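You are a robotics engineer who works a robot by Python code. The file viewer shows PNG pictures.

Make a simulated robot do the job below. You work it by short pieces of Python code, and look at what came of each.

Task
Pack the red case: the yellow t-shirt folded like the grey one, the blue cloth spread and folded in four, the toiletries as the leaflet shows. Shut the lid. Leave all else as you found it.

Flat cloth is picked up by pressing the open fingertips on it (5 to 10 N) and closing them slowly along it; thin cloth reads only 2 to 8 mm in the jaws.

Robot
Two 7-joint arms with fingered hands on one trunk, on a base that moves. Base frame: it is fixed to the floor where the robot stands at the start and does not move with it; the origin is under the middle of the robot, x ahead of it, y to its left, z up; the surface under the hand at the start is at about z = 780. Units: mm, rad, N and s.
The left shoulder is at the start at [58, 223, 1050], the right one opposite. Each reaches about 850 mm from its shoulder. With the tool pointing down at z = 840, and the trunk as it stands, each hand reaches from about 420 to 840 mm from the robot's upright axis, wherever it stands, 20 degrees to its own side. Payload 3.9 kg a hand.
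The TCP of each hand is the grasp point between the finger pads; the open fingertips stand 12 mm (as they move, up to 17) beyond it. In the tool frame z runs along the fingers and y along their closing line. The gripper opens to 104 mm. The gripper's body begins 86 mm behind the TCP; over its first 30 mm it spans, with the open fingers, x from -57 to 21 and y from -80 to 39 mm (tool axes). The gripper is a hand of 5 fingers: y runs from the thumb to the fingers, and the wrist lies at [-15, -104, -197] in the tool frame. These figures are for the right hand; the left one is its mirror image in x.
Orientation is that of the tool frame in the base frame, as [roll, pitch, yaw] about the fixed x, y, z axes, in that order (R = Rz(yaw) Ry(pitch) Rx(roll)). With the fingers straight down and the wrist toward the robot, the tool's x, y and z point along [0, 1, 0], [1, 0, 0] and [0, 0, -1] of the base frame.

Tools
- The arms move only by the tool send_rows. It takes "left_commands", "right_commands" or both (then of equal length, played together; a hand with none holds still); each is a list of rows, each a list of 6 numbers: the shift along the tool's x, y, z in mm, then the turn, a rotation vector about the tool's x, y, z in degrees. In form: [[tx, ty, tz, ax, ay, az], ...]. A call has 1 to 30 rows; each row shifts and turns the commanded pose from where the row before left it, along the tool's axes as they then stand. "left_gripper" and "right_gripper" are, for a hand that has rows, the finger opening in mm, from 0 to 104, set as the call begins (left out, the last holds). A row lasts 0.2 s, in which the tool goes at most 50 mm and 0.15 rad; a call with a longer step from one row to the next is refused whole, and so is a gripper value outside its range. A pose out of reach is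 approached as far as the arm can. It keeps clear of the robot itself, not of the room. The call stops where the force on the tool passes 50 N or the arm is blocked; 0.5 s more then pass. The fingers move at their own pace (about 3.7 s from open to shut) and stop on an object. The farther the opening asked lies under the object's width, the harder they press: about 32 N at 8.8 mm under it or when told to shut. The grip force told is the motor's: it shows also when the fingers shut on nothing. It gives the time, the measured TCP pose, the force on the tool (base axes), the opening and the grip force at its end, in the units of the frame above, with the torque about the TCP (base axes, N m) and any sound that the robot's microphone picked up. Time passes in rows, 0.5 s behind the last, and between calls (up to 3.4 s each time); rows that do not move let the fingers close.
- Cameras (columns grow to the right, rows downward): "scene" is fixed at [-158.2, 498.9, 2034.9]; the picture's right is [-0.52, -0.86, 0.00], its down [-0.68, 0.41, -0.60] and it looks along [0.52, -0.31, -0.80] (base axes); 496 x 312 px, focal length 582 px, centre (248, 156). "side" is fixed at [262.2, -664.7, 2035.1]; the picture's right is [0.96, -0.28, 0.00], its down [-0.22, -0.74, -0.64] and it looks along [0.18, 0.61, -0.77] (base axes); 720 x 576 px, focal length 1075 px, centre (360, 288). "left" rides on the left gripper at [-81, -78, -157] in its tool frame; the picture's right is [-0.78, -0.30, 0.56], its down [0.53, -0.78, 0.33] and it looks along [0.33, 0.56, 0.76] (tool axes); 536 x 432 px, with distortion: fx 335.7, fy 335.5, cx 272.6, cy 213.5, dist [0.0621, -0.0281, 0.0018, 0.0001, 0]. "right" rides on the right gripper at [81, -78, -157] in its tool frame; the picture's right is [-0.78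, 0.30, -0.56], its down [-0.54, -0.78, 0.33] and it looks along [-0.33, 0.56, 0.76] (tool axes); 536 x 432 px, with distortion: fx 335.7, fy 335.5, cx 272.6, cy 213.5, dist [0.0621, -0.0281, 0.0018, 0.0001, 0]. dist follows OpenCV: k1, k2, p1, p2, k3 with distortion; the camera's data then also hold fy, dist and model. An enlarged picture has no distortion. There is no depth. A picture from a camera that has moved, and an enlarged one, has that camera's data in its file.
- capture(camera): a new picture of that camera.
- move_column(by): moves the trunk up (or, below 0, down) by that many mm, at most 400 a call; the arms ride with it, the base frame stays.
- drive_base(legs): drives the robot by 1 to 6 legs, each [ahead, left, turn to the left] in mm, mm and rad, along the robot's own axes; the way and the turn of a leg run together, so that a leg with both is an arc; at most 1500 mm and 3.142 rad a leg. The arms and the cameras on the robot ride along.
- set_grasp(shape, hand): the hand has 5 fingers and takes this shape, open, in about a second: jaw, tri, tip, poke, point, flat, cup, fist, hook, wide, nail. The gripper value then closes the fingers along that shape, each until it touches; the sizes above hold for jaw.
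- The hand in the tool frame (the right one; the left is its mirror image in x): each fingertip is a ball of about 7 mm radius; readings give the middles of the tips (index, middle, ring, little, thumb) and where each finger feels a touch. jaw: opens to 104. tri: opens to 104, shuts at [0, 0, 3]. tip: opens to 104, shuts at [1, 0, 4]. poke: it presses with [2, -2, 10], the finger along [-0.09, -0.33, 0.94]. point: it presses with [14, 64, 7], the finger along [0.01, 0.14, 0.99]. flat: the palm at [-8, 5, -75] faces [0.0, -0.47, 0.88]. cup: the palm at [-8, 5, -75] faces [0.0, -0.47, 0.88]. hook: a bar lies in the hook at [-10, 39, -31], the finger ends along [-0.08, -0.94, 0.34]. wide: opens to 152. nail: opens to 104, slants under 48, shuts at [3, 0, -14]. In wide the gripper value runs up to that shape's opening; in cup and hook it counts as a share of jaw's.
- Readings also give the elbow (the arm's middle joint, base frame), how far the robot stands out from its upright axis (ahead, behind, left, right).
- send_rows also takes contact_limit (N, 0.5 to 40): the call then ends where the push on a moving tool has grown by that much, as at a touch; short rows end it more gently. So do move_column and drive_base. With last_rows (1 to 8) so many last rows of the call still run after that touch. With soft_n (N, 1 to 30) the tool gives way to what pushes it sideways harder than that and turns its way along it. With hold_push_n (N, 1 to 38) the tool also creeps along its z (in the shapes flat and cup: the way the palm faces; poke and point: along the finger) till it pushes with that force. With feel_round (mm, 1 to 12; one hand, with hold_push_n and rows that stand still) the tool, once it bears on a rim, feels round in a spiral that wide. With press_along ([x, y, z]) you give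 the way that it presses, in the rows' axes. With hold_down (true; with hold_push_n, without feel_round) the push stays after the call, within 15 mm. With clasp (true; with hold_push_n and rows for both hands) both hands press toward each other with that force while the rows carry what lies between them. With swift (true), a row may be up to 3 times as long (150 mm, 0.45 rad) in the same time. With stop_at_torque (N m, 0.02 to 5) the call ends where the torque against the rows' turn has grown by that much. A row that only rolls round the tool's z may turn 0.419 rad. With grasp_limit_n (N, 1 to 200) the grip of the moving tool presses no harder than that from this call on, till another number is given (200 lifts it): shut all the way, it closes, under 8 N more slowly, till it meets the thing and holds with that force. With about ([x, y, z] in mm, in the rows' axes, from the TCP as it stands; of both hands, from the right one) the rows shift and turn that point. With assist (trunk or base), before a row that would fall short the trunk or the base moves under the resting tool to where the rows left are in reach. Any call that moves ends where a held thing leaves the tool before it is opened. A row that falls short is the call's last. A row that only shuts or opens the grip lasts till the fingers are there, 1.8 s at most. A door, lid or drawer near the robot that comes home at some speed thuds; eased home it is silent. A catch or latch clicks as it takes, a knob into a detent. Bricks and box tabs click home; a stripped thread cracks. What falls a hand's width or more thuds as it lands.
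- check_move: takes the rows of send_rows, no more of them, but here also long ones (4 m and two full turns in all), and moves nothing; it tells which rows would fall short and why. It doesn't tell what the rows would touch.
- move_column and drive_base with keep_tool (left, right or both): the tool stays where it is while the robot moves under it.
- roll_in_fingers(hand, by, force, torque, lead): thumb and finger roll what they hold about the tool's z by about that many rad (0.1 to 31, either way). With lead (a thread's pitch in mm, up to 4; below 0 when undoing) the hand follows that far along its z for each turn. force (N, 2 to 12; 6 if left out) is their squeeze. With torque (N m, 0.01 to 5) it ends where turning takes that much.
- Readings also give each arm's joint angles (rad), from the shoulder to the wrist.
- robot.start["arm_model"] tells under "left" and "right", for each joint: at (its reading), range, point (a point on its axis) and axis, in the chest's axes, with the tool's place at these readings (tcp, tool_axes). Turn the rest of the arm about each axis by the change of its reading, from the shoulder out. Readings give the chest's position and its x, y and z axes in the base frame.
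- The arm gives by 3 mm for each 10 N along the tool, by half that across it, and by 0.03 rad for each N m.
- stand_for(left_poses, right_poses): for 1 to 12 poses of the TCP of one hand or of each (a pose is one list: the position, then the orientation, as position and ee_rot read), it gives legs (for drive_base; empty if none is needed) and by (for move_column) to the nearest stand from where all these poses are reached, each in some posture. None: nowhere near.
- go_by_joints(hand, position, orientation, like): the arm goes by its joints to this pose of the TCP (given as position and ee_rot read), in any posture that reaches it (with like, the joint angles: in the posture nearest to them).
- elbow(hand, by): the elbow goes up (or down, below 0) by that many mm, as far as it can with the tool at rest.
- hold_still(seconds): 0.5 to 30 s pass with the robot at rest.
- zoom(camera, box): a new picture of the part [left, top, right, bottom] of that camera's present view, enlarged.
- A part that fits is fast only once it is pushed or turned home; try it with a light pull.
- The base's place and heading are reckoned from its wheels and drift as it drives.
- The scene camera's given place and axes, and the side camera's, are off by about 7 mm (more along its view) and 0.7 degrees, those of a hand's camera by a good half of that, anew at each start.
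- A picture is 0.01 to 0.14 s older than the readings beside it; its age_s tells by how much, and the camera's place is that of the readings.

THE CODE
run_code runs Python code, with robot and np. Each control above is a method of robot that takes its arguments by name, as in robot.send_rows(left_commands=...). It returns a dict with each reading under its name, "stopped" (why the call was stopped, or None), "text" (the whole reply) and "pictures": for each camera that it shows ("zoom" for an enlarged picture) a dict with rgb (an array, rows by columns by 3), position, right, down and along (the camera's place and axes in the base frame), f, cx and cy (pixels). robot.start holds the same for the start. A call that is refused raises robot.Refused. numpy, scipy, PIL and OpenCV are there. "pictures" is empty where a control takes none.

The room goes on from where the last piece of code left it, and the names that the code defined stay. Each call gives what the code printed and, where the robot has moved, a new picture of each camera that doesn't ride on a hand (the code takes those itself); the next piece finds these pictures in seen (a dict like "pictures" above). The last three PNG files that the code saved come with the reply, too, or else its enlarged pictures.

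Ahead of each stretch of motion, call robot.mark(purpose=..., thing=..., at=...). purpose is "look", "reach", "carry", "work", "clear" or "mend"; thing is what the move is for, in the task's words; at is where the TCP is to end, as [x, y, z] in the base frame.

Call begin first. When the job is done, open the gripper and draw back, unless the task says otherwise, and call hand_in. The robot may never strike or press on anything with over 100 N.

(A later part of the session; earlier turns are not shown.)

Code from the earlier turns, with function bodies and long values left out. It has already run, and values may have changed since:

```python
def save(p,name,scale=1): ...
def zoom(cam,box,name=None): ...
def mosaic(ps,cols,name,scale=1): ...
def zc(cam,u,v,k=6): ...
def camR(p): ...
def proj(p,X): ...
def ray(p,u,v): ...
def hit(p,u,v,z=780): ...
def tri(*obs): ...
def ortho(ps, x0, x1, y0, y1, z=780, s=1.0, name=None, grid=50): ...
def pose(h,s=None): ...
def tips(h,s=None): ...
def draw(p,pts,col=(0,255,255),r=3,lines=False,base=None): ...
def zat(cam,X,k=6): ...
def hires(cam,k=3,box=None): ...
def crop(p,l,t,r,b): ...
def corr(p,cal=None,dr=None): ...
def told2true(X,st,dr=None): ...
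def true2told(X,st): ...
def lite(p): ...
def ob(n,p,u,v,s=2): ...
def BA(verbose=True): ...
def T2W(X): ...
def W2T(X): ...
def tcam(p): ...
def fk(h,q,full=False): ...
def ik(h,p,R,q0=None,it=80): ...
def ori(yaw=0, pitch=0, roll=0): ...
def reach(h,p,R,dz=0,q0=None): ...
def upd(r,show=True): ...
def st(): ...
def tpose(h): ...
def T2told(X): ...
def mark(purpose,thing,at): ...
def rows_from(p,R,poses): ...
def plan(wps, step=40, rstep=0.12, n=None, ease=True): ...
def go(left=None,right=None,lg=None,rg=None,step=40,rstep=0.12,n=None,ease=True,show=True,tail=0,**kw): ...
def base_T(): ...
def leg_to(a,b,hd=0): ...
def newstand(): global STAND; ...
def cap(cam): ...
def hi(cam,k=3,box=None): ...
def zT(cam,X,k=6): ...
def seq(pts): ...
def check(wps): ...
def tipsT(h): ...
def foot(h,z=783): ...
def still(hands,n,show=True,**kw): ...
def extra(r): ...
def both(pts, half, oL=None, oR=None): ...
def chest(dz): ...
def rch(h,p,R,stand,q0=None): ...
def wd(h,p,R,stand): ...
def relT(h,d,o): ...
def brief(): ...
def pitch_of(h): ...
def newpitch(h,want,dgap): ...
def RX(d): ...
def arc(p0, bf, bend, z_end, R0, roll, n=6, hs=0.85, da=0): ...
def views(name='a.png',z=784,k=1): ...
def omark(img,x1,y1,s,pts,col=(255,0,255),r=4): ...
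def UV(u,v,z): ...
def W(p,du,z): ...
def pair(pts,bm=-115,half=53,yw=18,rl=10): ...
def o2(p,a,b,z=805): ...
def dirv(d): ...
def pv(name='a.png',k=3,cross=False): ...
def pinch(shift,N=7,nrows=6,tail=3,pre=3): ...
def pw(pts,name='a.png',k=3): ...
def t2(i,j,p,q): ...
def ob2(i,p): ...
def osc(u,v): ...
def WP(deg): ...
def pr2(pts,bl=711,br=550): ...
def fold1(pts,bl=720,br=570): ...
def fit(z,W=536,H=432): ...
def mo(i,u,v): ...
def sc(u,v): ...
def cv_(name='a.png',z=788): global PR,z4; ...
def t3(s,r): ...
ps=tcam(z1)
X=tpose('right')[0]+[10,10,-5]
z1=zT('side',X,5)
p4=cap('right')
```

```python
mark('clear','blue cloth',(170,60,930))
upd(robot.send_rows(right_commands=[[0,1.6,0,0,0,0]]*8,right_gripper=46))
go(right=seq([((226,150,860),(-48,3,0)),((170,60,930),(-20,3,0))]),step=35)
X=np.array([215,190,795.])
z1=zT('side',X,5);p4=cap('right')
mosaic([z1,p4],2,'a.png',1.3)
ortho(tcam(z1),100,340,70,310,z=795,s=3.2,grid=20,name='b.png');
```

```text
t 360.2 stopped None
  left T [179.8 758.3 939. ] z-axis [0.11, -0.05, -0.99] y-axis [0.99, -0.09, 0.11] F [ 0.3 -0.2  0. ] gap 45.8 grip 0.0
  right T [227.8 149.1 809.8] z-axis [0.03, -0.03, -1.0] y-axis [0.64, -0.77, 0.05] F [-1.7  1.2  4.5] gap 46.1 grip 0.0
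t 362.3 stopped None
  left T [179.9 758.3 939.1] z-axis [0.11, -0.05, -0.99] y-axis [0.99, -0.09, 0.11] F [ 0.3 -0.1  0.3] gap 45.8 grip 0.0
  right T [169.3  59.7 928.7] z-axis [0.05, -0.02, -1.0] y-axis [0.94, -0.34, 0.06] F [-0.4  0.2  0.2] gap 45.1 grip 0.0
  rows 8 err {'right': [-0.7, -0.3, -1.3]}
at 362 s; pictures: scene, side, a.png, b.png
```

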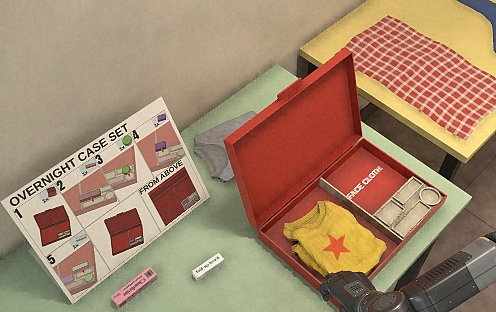

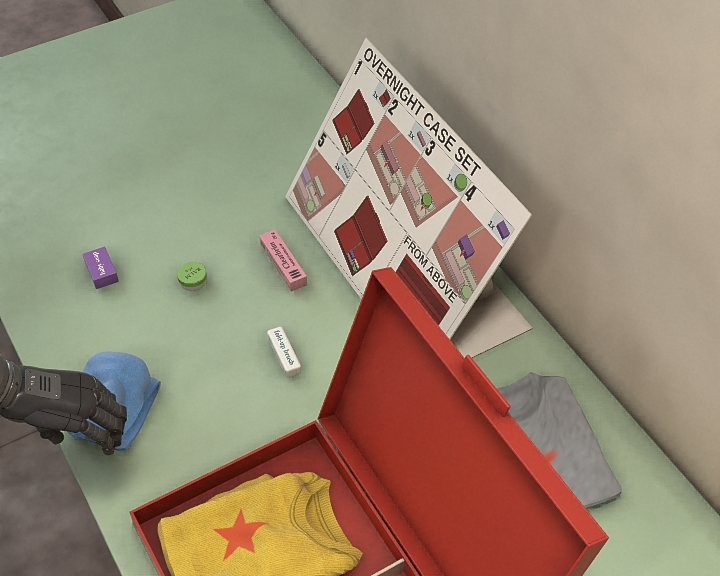

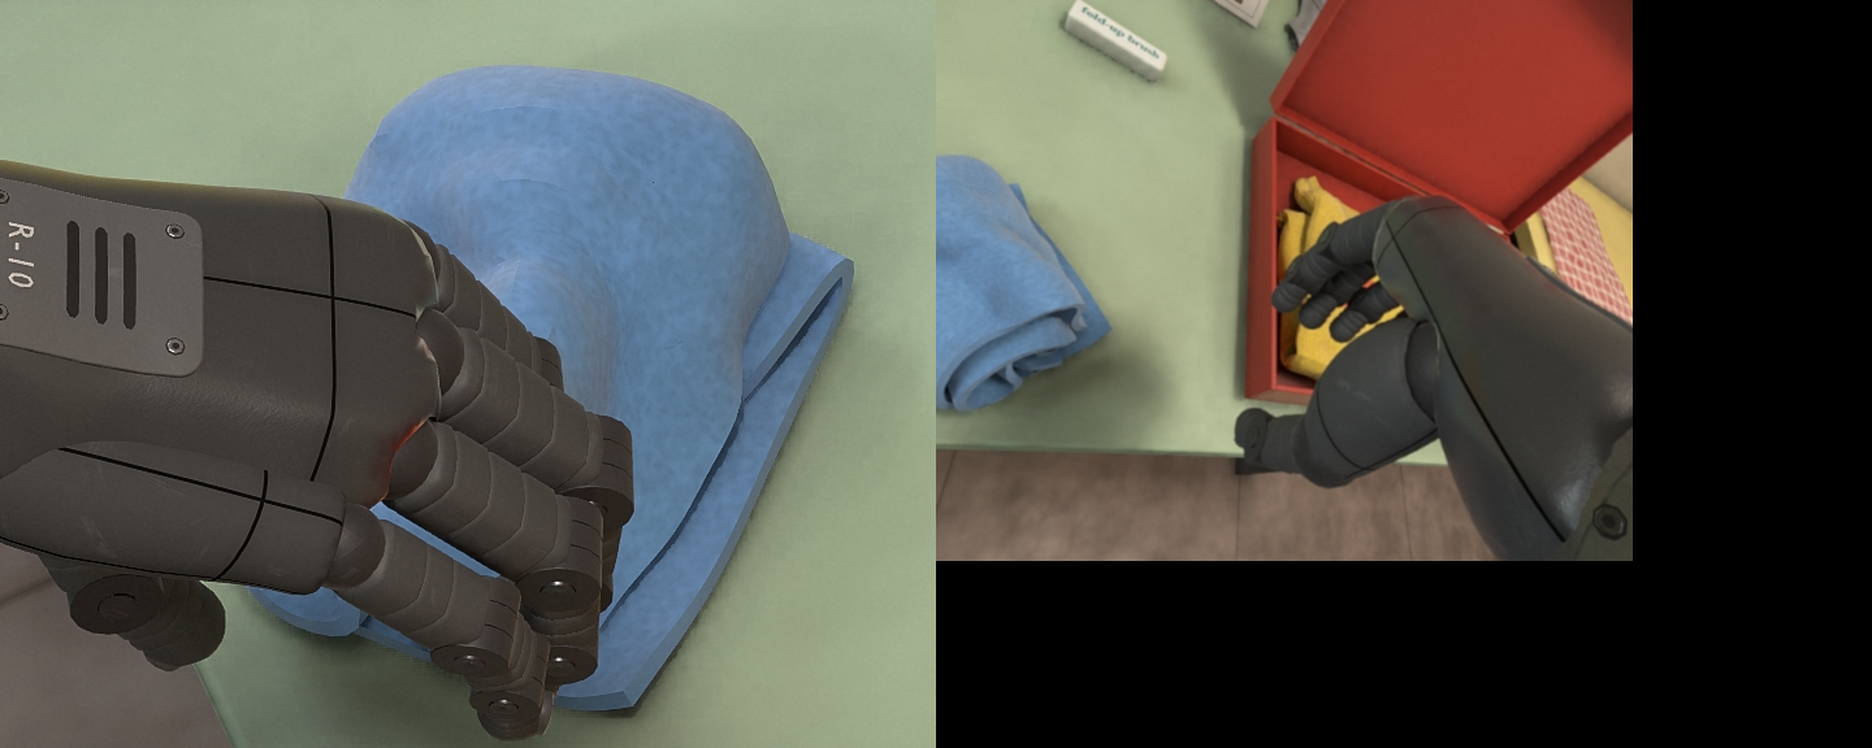

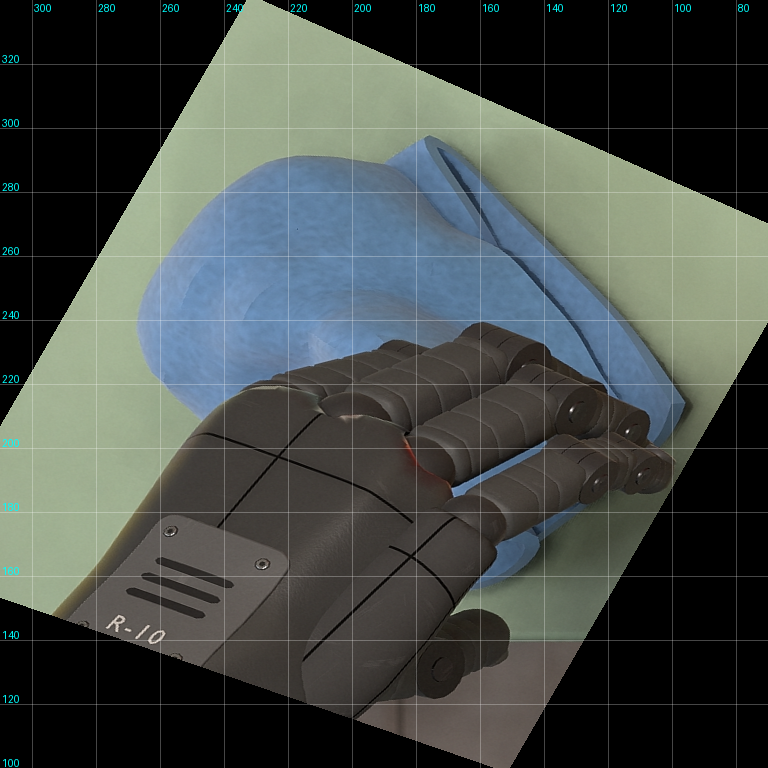

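```python
zr=robot.zoom(camera='right',box=[0,110,220,330])['pictures']['zoom']
zr2=robot.zoom(camera='right',box=[0,210,150,330])['pictures']['zoom']
pl=cap('left')
mosaic([zr,zr2,pl],2,'a.png',1.6)
```

```text
at 362 s; pictures: a.png
```

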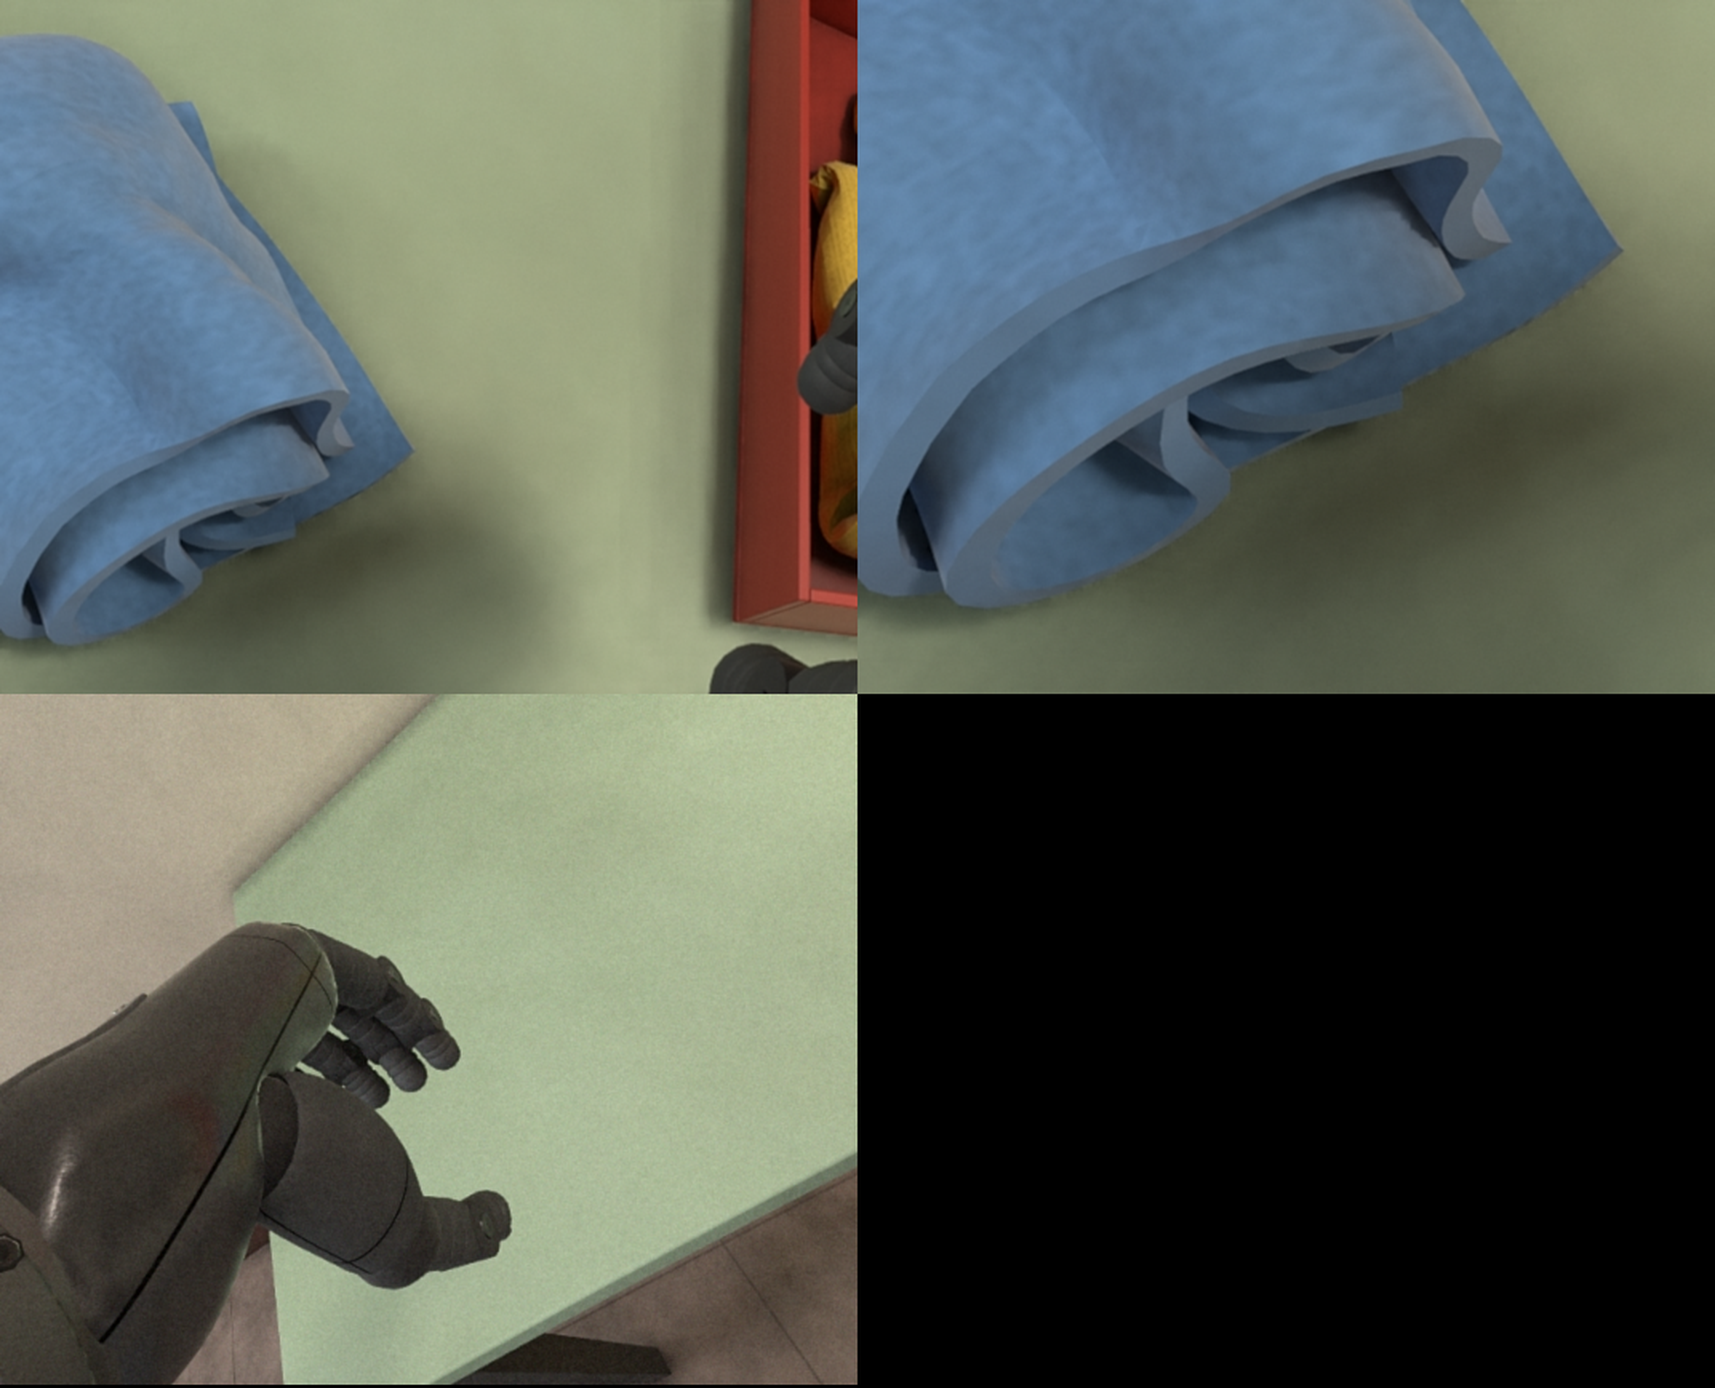

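```python
L=seq([((175,480,925),(-28,22,0)),((160,250,872),(-48,40,0))])
R=seq([((160,-40,950),(-10,4,0)),((150,-130,965),(0,5,0))])
r=check({'left':L+seq([((208,193,810),(-48,40,0))]),'right':R+R[-1:]})
if 'every row' in r['text']:
    mark('mend','blue cloth',(160,250,872))
    go(left=L,right=R,lg=54,step=45)
    X=np.array([215,190,805.])
    z1=zT('side',X,5);p4=cap('left');z2=zT('left',X,2)
    mosaic([z1,z2,p4],2,'a.png',1.3)
    ortho(tcam(z1),100,340,70,310,z=810,s=3.2,grid=20,name='b.png');
```

```text
every row is in reach
t 366.3 stopped None
  left T [159.5 249.5 872.2] z-axis [0.43, -0.48, -0.77] y-axis [0.51, -0.57, 0.64] F [ 0.8 -0.6  0.3] gap 52.4 grip 0.1
  right T [ 150.8 -129.7  965.5] z-axis [0.09, -0.0, -1.0] y-axis [1.0, -0.0, 0.09] F [-0.3  0.3  0.1] gap 45.1 grip 0.2
  rows 14 err {'left': [-0.5, -0.5, 0.2], 'right': [0.8, 0.3, 0.5]}
at 366 s; pictures: scene, side, a.png, b.png
```

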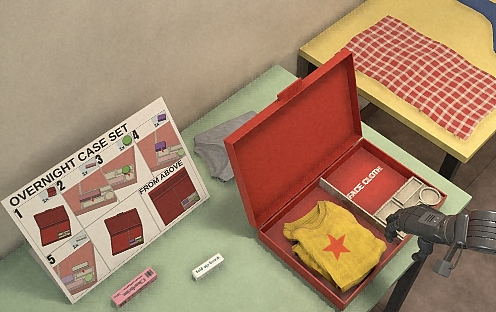

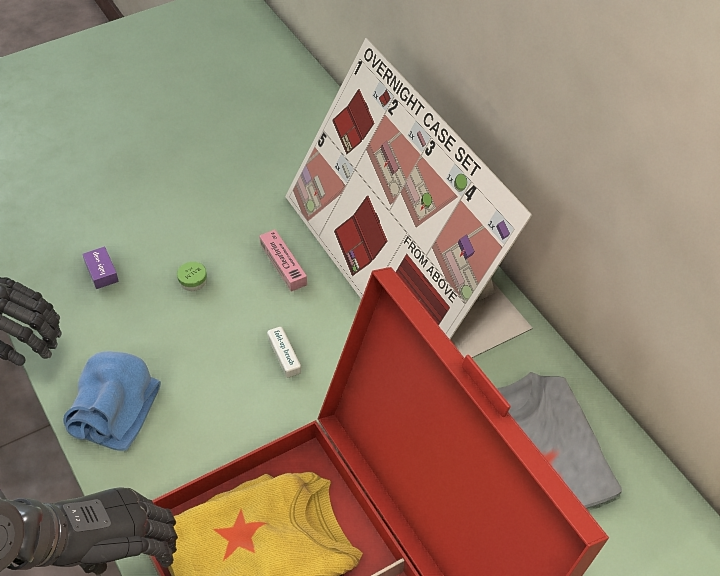

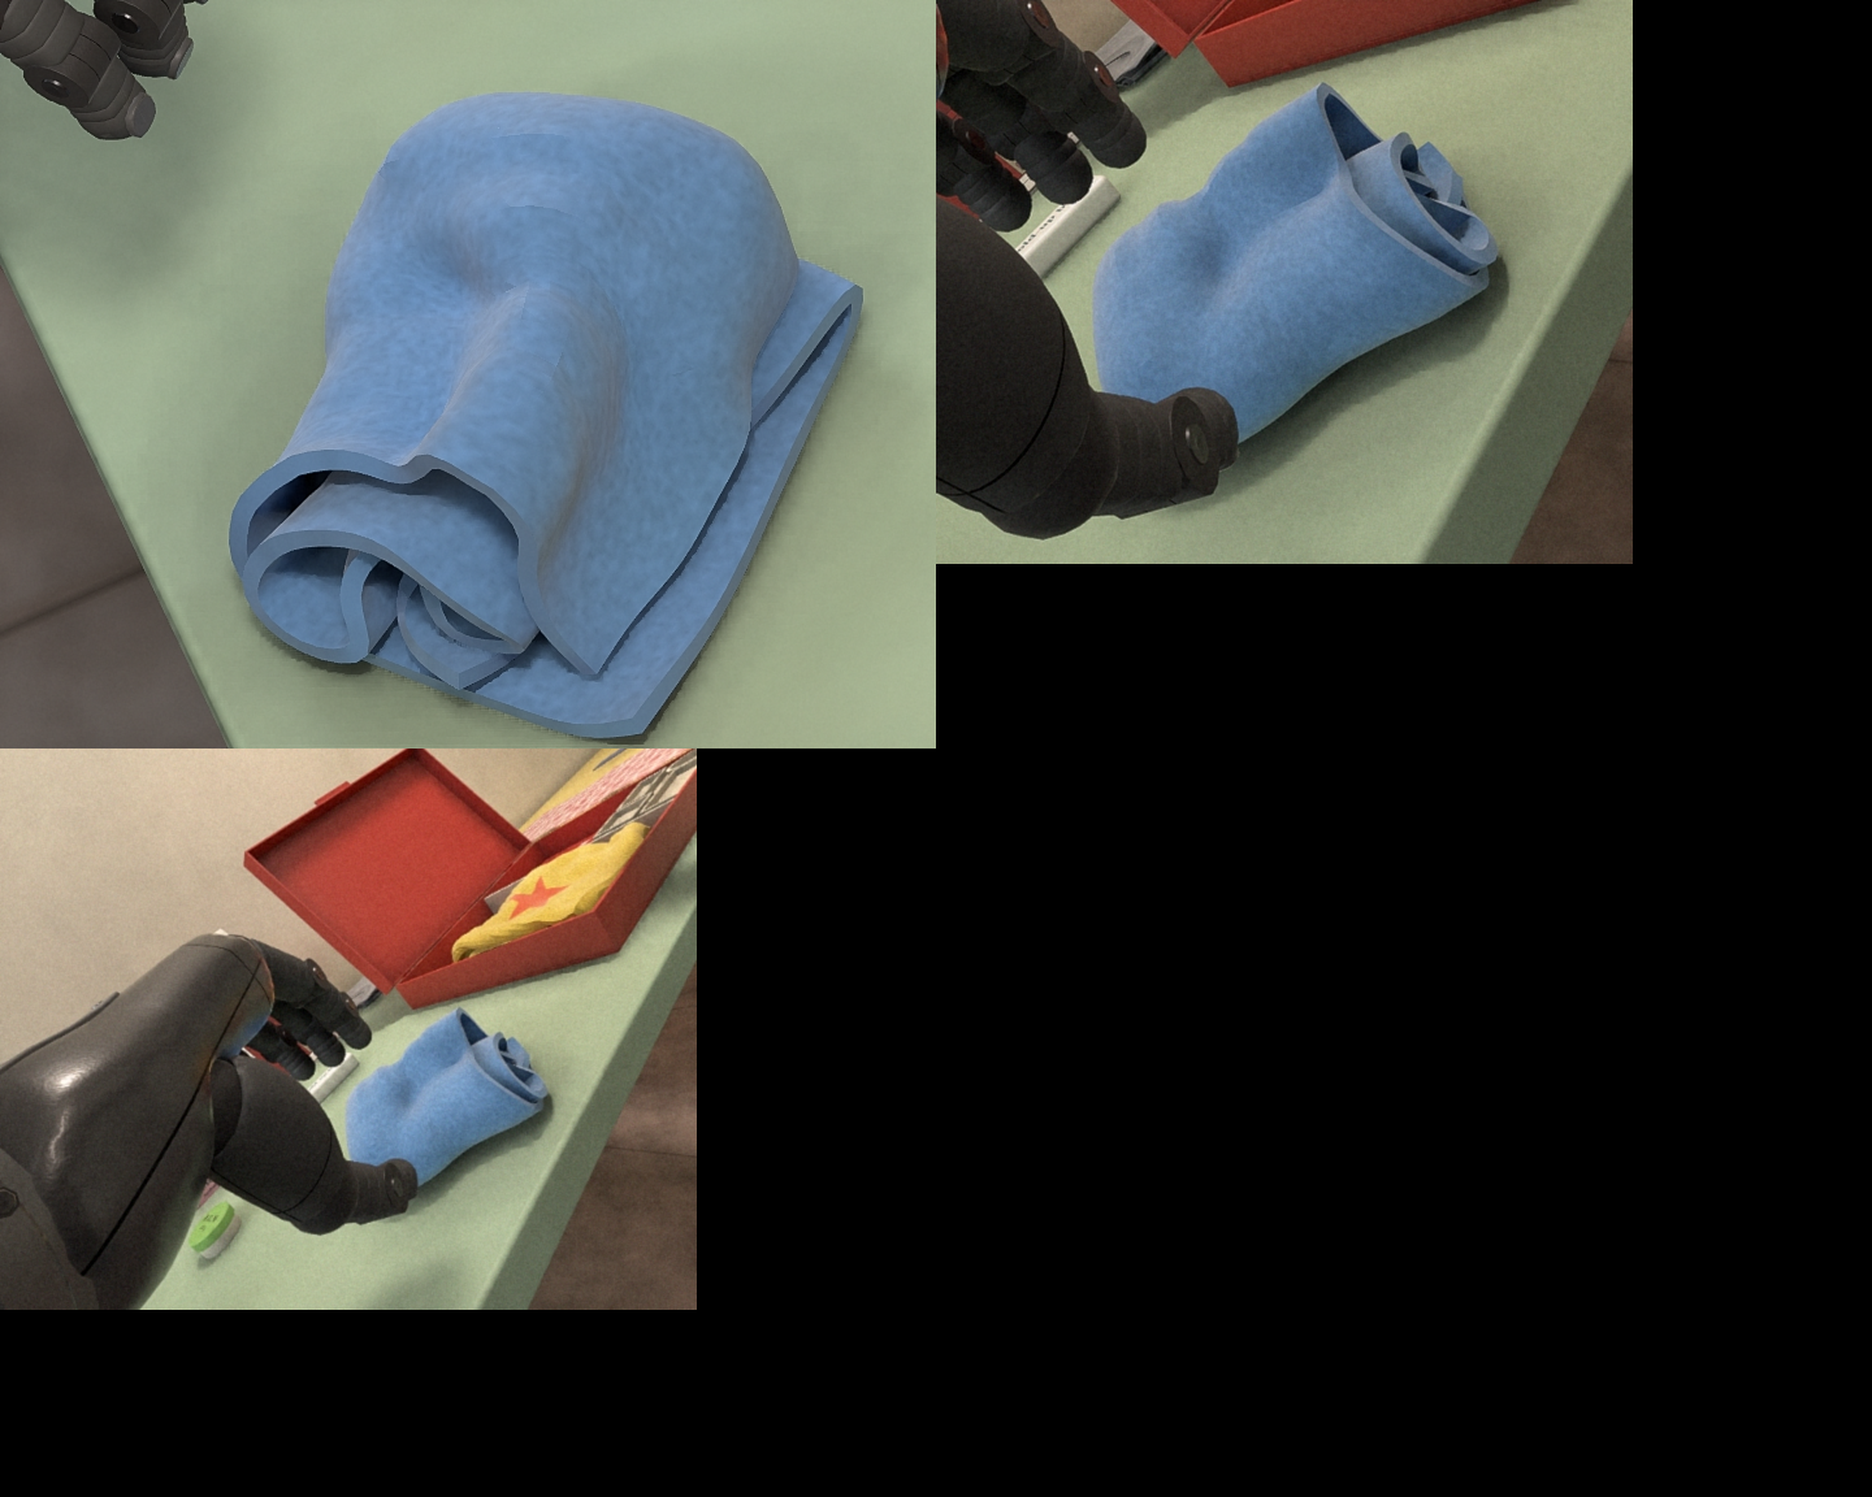

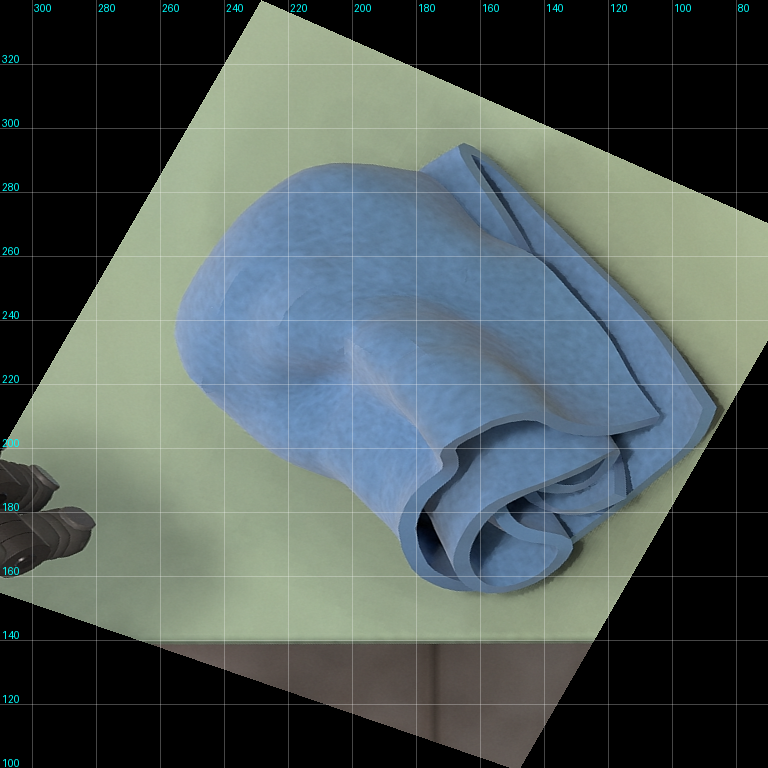

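```python
st()
zl=zT('left',np.array([195,150,805.]),4.5);save(zl,'a.png',2.4)
ps=tcam(z1);pl=tcam(z2)
print('D',tri((ps,640/1.3,725/1.3),(pl,(1430-936)/1.3,145/1.3)),hit(ps,640/1.3,725/1.3,787),hit(pl,(1430-936)/1.3,145/1.3,787))
print('kink',tri((ps,408/1.3,472/1.3),(pl,(1343-936)/1.3,182/1.3)))
print('Bfold',tri((ps,525/1.3,647/1.3),(pl,(1403-936)/1.3,135/1.3)))
print('edge',hit(pl,(1420-936)/1.3,560/1.3,780),hit(pl,(1630-936)/1.3,160/1.3,780))
print('case corner',hit(pl,(1229-936)/1.3,86/1.3,780))
```

```text
t 366.3 stopped None
  left T [159.5 249.5 872.2] z-axis [0.43, -0.48, -0.77] y-axis [0.51, -0.57, 0.64] F [ 0.8 -0.6  0.3] gap 52.4 grip 0.1
  right T [ 150.8 -129.7  965.5] z-axis [0.09, -0.0, -1.0] y-axis [1.0, -0.0, 0.09] F [-0.3  0.3  0.1] gap 45.1 grip 0.2
D (array([216.6, 103.4, 788.9]), array([1.9, 1.9])) [215.3 103.2 787. ] [221.9 100.7 787. ]
kink (array([194.9, 162.5, 821.7]), array([1.5, 1.5]))
Bfold (array([202.9, 121.8, 807.5]), array([3.6, 3.6]))
edge [145.4 248.3 780. ] [146.1 112.9 780. ]
case corner [452.5  -7.6 780. ]
at 366 s; pictures: a.png
```

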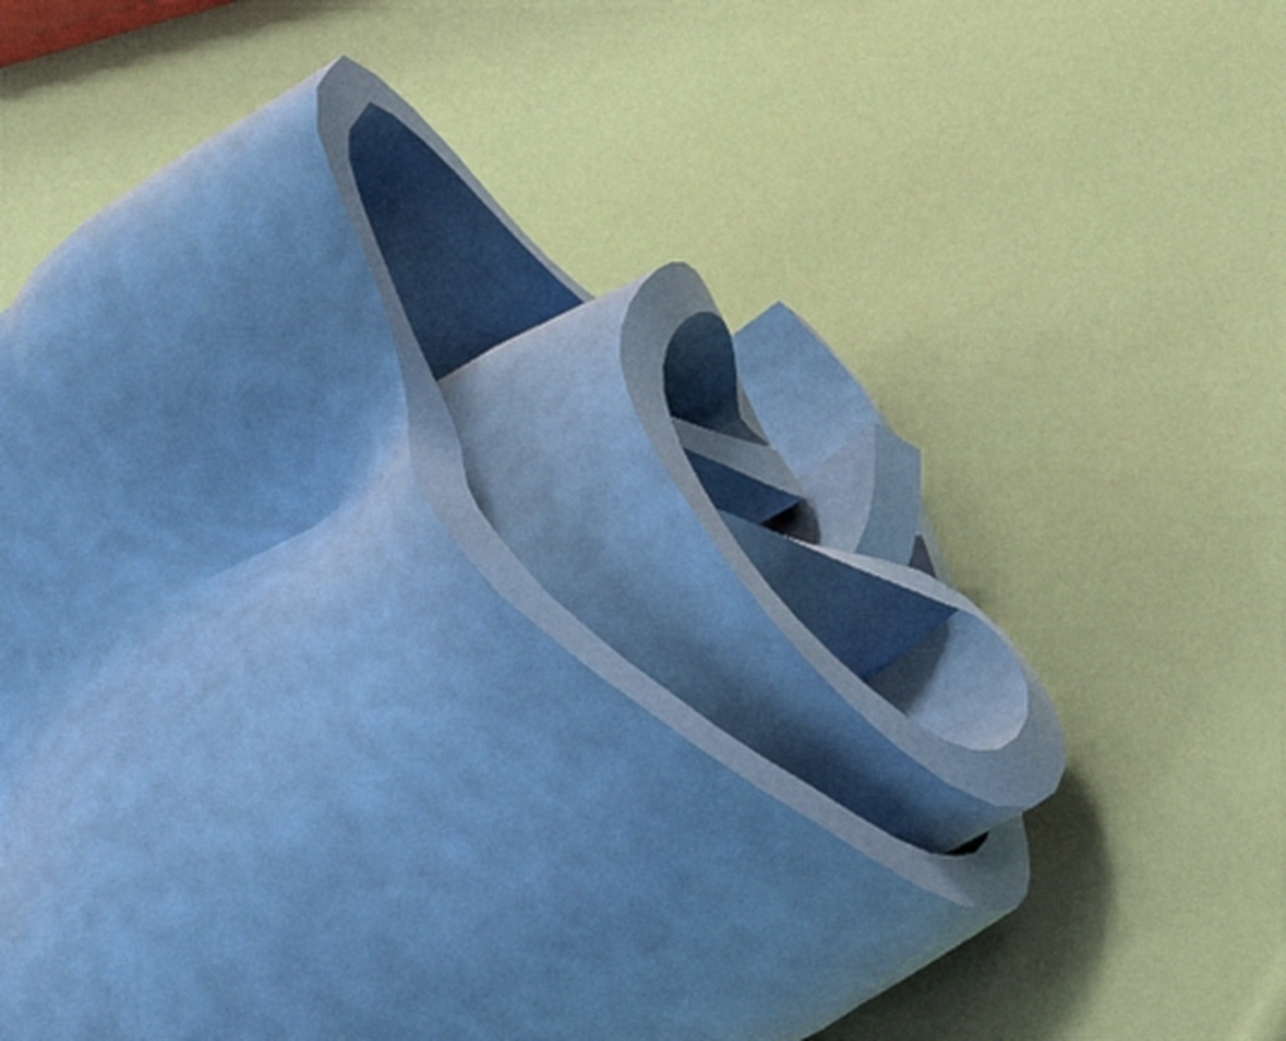

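```python
pz=tcam(zl);pz['position']=pz['position']-np.array([4,-3,0])
def dens(P,n=20):
    P=np.array(P,float);return np.vstack([np.linspace(P[i],P[i+1],n,endpoint=False) for i in range(len(P)-1)]+[P[-1:]])
def match(side_pts,left_pts,zr=(783,845)):
    Lc=dens(left_pts)/2.4;out=[]
    for u,v in side_pts:
        zs=np.arange(*zr,0.5);X=np.array([hit(ps,u/1.3,v/1.3,z) for z in zs]);uv=proj(pz,X)
        d=np.linalg.norm(uv[:,None]-Lc[None],axis=2).min(1);i=d.argmin();out.append(np.r_[X[i],d[i]])
    return np.array(out)
Dp=np.array([215,103]);uu=np.array([-0.68,0.73]);vv=np.array([0.73,0.68])
def show(M):
    s=np.r_[0,np.cumsum(np.linalg.norm(np.diff(M[:,:3],axis=0),axis=1))]
    for m,t in zip(M,s): print(m.round(1),'u %.0f v %.0f s %.0f'%((m[:2]-Dp)@uu,(m[:2]-Dp)@vv,t))
print('outer');show(match([(515,520),(490,487),(430,463),(408,475),(340,460),(280,473),(242,515),(238,555)],[(345,75),(335,130),(385,280),(430,420),(440,480),(510,580),(700,720),(900,850),(970,885),(1010,870),(1005,830)]))
print('inner');show(match([(520,645),(460,600),(390,550),(320,538),(270,555),(252,600),(290,640),(345,657)],[(685,285),(645,340),(670,440),(760,570),(880,710),(990,780),(1045,740),(1020,660)]))
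print('A',hit(ps,597/1.3,672/1.3,797),'C',hit(ps,462/1.3,683/1.3,797),'F',hit(ps,860/1.3,300/1.3,787))
# silhouette of the fold's near side
for u,v in[(285,455),(325,370),(330,290),(365,200),(400,140)]:
    X=hit(ps,u/1.3,v/1.3,805);print(X,'u %.0f v %.0f'%((X[:2]-Dp)@uu,(X[:2]-Dp)@vv))
pl2=dict(pl);pl2['position']=pl['position']-np.array([4,-3,0])
for u,v in[(1485,290),(1400,335),(1330,375),(1290,410),(1245,440)]:
    X=hit(pl2,(u-936)/1.3,v/1.3,787);print('L',X,'u %.0f v %.0f'%((X[:2]-Dp)@uu,(X[:2]-Dp)@vv))
print('dimple',tri((ps,475/1.3,272/1.3),(pl2,(1205-936)/1.3,268/1.3)))
```

```text
outer
[210.1 151.8 803.5   0.9] u 39 v 30 s 0
[207.  148.3 823.    0.9] u 39 v 25 s 20
[197.8 154.3 831.    0.4] u 49 v 22 s 34
[193.9 164.6 816.    0.9] u 59 v 26 s 52
[182.9 173.3 818.5   0.7] u 73 v 24 s 67
[171.2 179.4 814.5   1.8] u 86 v 20 s 80
[161.3 181.1 804.    1.8] u 94 v 14 s 95
[157.6 179.  794.5   0.5] u 95 v 10 s 105
inner
[201.3 136.5 783.    4.5] u 34 v 13 s 0
[193.6 144.6 795.5   0.7] u 45 v 13 s 17
[183.8 146.9 819.    0.4] u 53 v 7 s 42
[172.9 162.6 811.    0.7] u 72 v 10 s 63
[163.  170.3 802.    0.4] u 84 v 8 s 79
[156.  164.1 798.5   0.5] u 85 v -1 s 88
[159.9 158.6 787.5  18.9] u 78 v -2 s 101
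[168.6 152.1 783.    7.2] u 67 v -0 s 113
A [211.5 112.9 797. ] C [186.5 124.4 797. ] F [297.3 179.1 787. ]
[174.3 190.1 805. ] u 91 v 30
[189.2 206.3 805. ] u 93 v 51
[197.5 225.3 805. ] u 101 v 70
[212.5 244.  805. ] u 105 v 94
[224.8 255.3 805. ] u 105 v 111
L [157.9 175.8 787. ] u 92 v 8
L [177.2 194.2 787. ] u 92 v 34
L [193.4 211.2 787. ] u 94 v 58
L [199.8 225.4 787. ] u 100 v 72
L [209.5 238.3 787. ] u 103 v 88
dimple (array([225.4, 203. , 822.4]), array([1.8, 1.8]))
at 366 s; pictures: none, as the robot has not moved
```

```python
def UV(u,v,z): return np.r_[Dp+u*uu+v*vv+[4,-3],z]
mark('reach','blue cloth',UV(86,56,814))
go(left=seq([(UV(105,57,836),(-47,48,0)),(UV(86,56,814),(-47,50,0))]),lg=44,step=20)
print(tipsT('left').round(1))
X=UV(80,56,805)
z1=zT('side',X,5);z2=zT('left',X,2.2)
mosaic([z1,z2],2,'a.png',1.3)
```

```text
t 368.1 stopped None
  left T [201.8 201.1 813.6] z-axis [0.53, -0.55, -0.64] y-axis [0.44, -0.47, 0.77] F [ 0.8 -0.3  0.3] gap 43.1 grip 0.1
  right T [ 150.8 -129.9  965.5] z-axis [0.09, -0.0, -1.0] y-axis [1.0, -0.0, 0.09] F [-0.4  0.3  0. ] gap 45.1 grip 0.1
  rows 7 err {'left': [0.4, 0.3, -0.4]}
[[212.2 180.3 833.5]
 [224.5 192.9 833. ]
 [234.7 204.6 836.6]
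 [240.5 222.6 845.7]
 [190.3 213.3 788.4]]
at 368 s; pictures: scene, side, a.png
```

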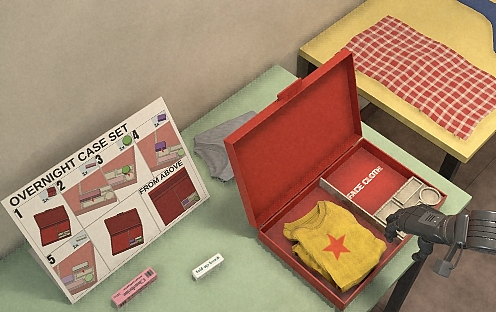

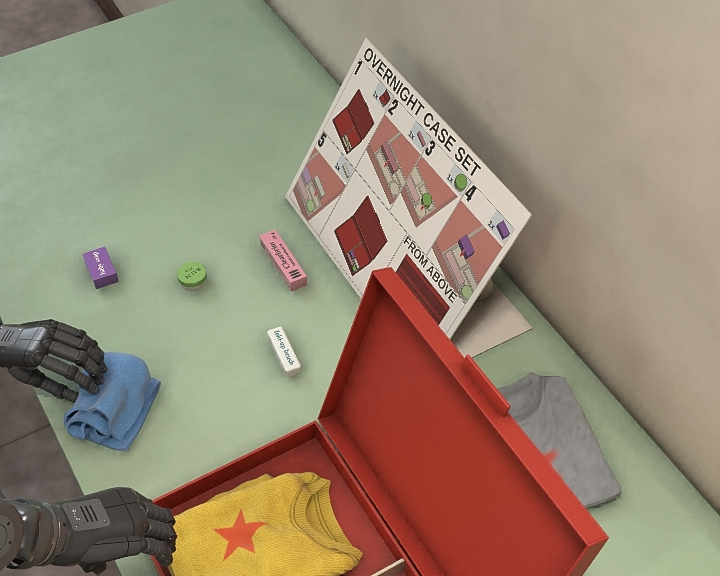

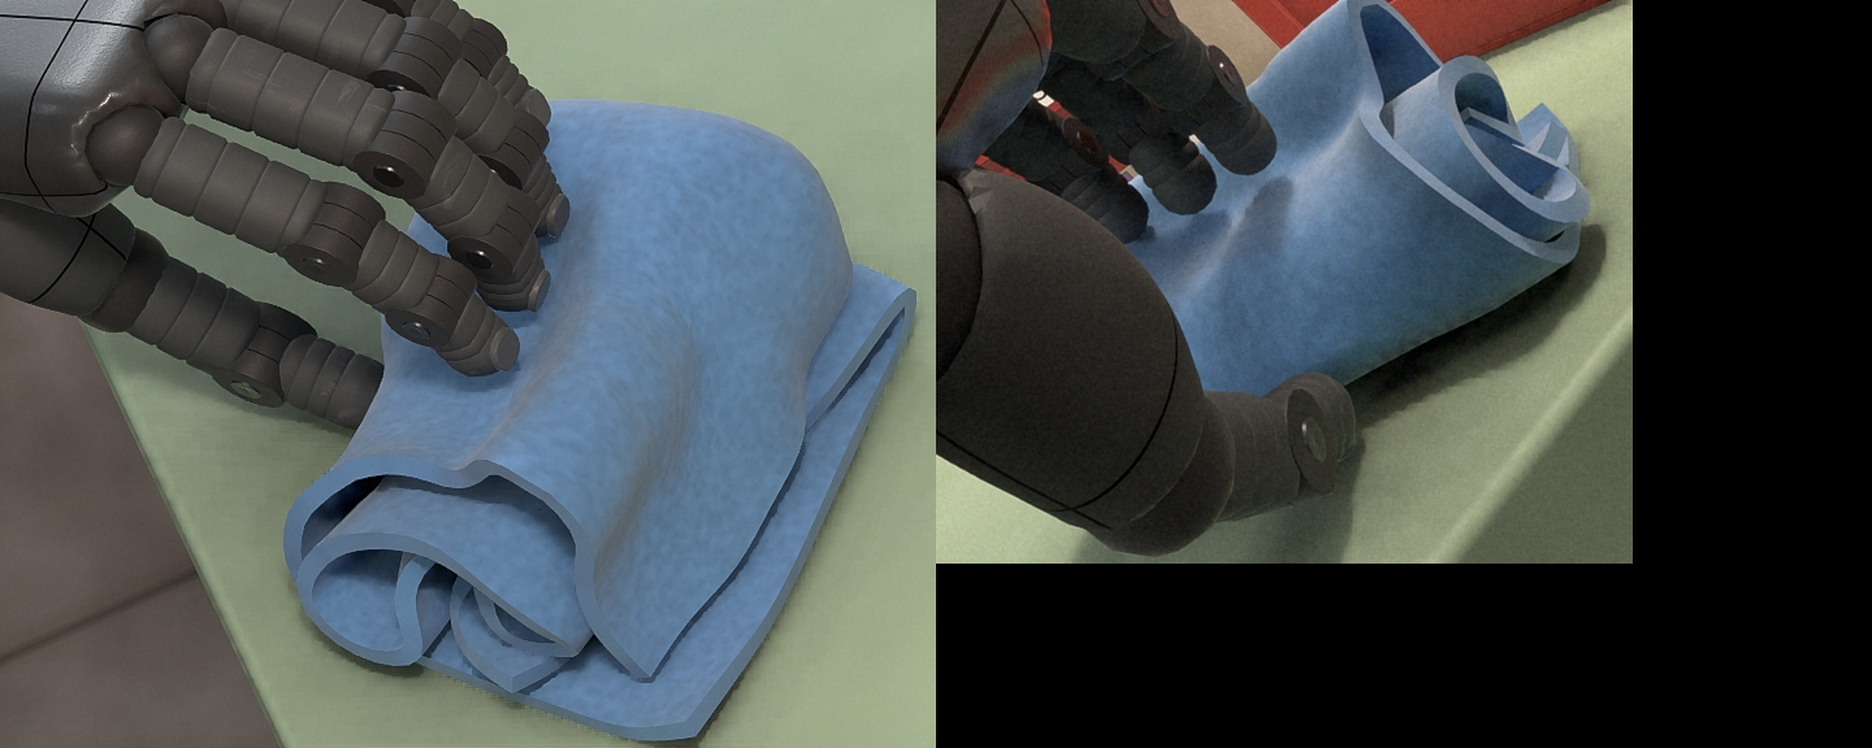

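```python
mark('work','blue cloth',UV(75,56,803))
go(left=[(UV(75,56,803),ori(-47,50,0))],lg=0,n=6,ease=False,tail=4)
print(tipsT('left').round(1))
X=UV(70,56,805)
z1=zT('side',X,5);z2=zT('left',X,2.2)
mosaic([z1,z2],2,'a.png',1.3)
```

```text
t 370.6 stopped None
  left T [208.4 192.8 805.2] z-axis [0.52, -0.56, -0.64] y-axis [0.43, -0.47, 0.77] F [ 1.3 -0.9  4.1] gap 0.0 grip 32.0
  right T [ 150.8 -129.7  965.3] z-axis [0.09, -0.0, -1.0] y-axis [1.0, -0.0, 0.09] F [-0.4  0.2 -0.1] gap 45.1 grip 0.1
  rows 10 err {'left': [-0.4, -0.0, 2.2]}
[[208.7 181.6 807.2]
 [224.1 197.4 807. ]
 [230.3 210.  805.6]
 [234.2 227.4 814.7]
 [204.3 197.2 793.2]]
at 371 s; pictures: scene, side, a.png
```

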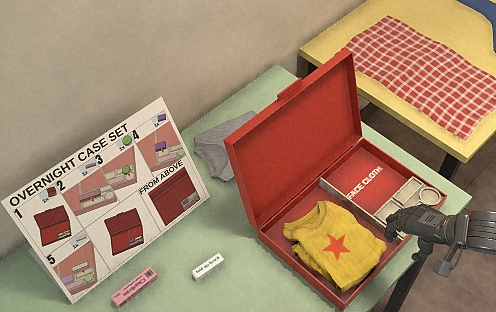

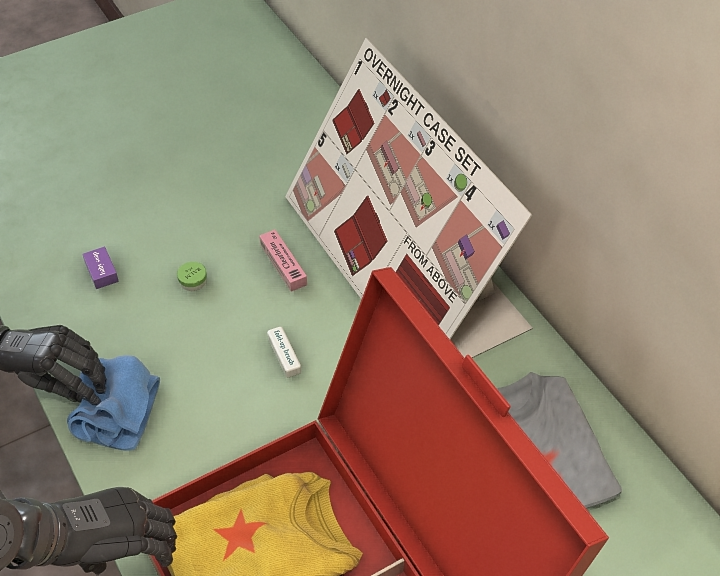

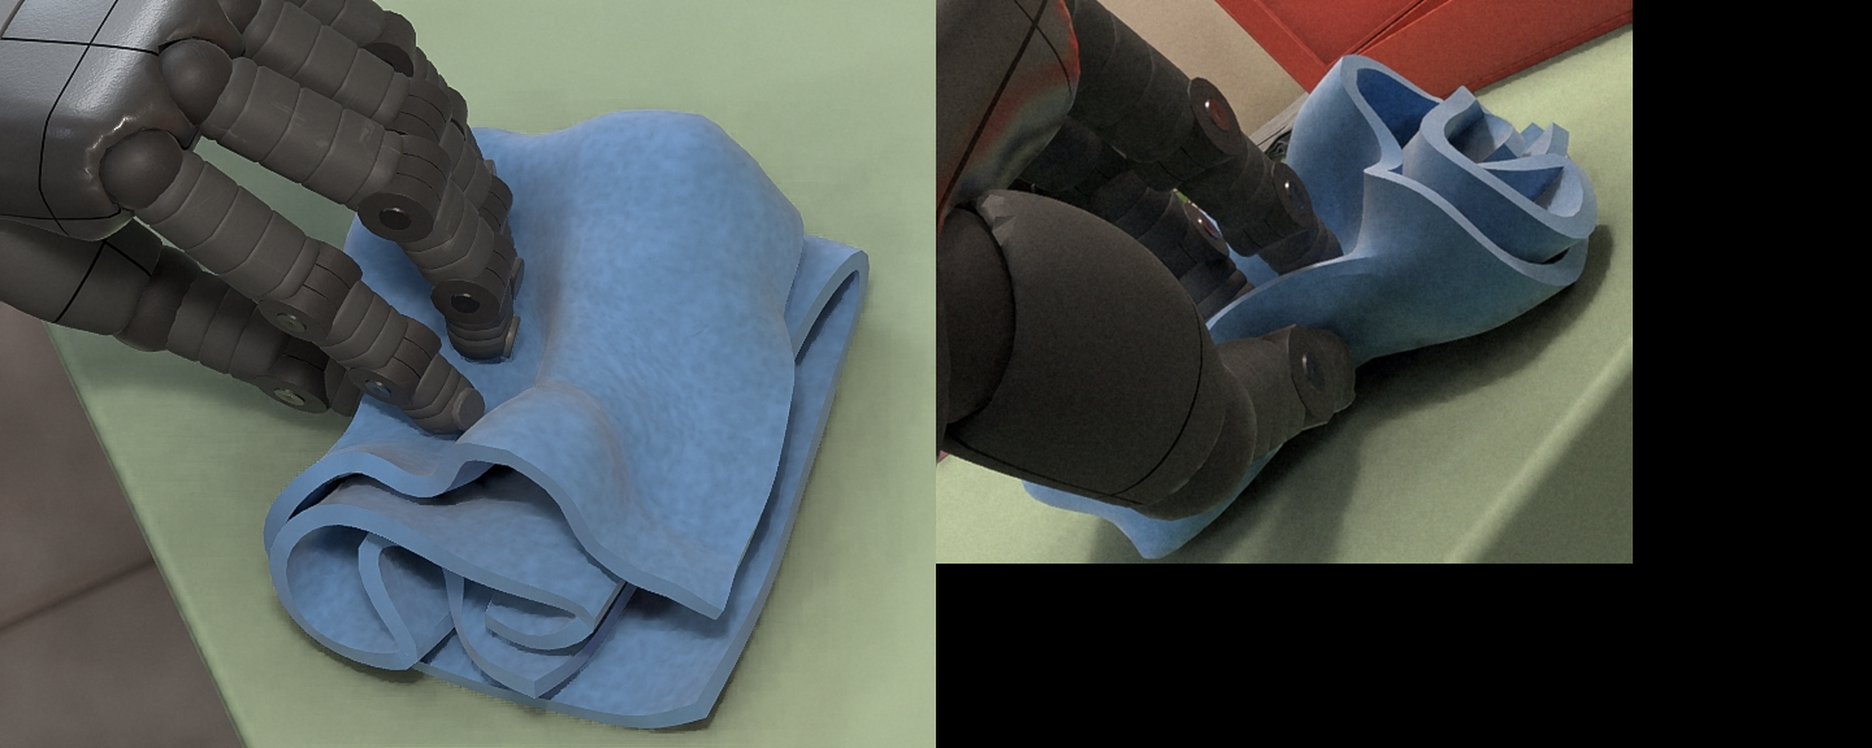

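```python
mark('carry','blue cloth',(225,170,975))
go(left=seq([((222,178,850),(-45,38,0)),((228,168,910),(-35,18,0)),((225,170,975),(-20,3,0))]),step=25,tail=2)
X=tpose('left')[0]+[0,0,-55]
z1=zT('side',X,4.5);z2=zT('left',X,1.5);z3=zT('right',X,1.5);z4=zT('scene',X,3)
mosaic([z1,z2,z3,z4],2,'a.png',1.3)
```

```text
t 373.5 stopped None
  left T [226.5 170.5 972.4] z-axis [0.04, -0.01, -1.0] y-axis [0.94, -0.34, 0.05] F [ 0.4 -0.2 -0.4] gap 0.0 grip 31.9
  right T [ 151.5 -129.5  965. ] z-axis [0.09, -0.0, -1.0] y-axis [1.0, 0.0, 0.09] F [-0.3  0.3  0.2] gap 45.1 grip 0.1
  rows 13 err {'left': [1.5, 0.5, -2.6]}
at 374 s; pictures: scene, side, a.png
```

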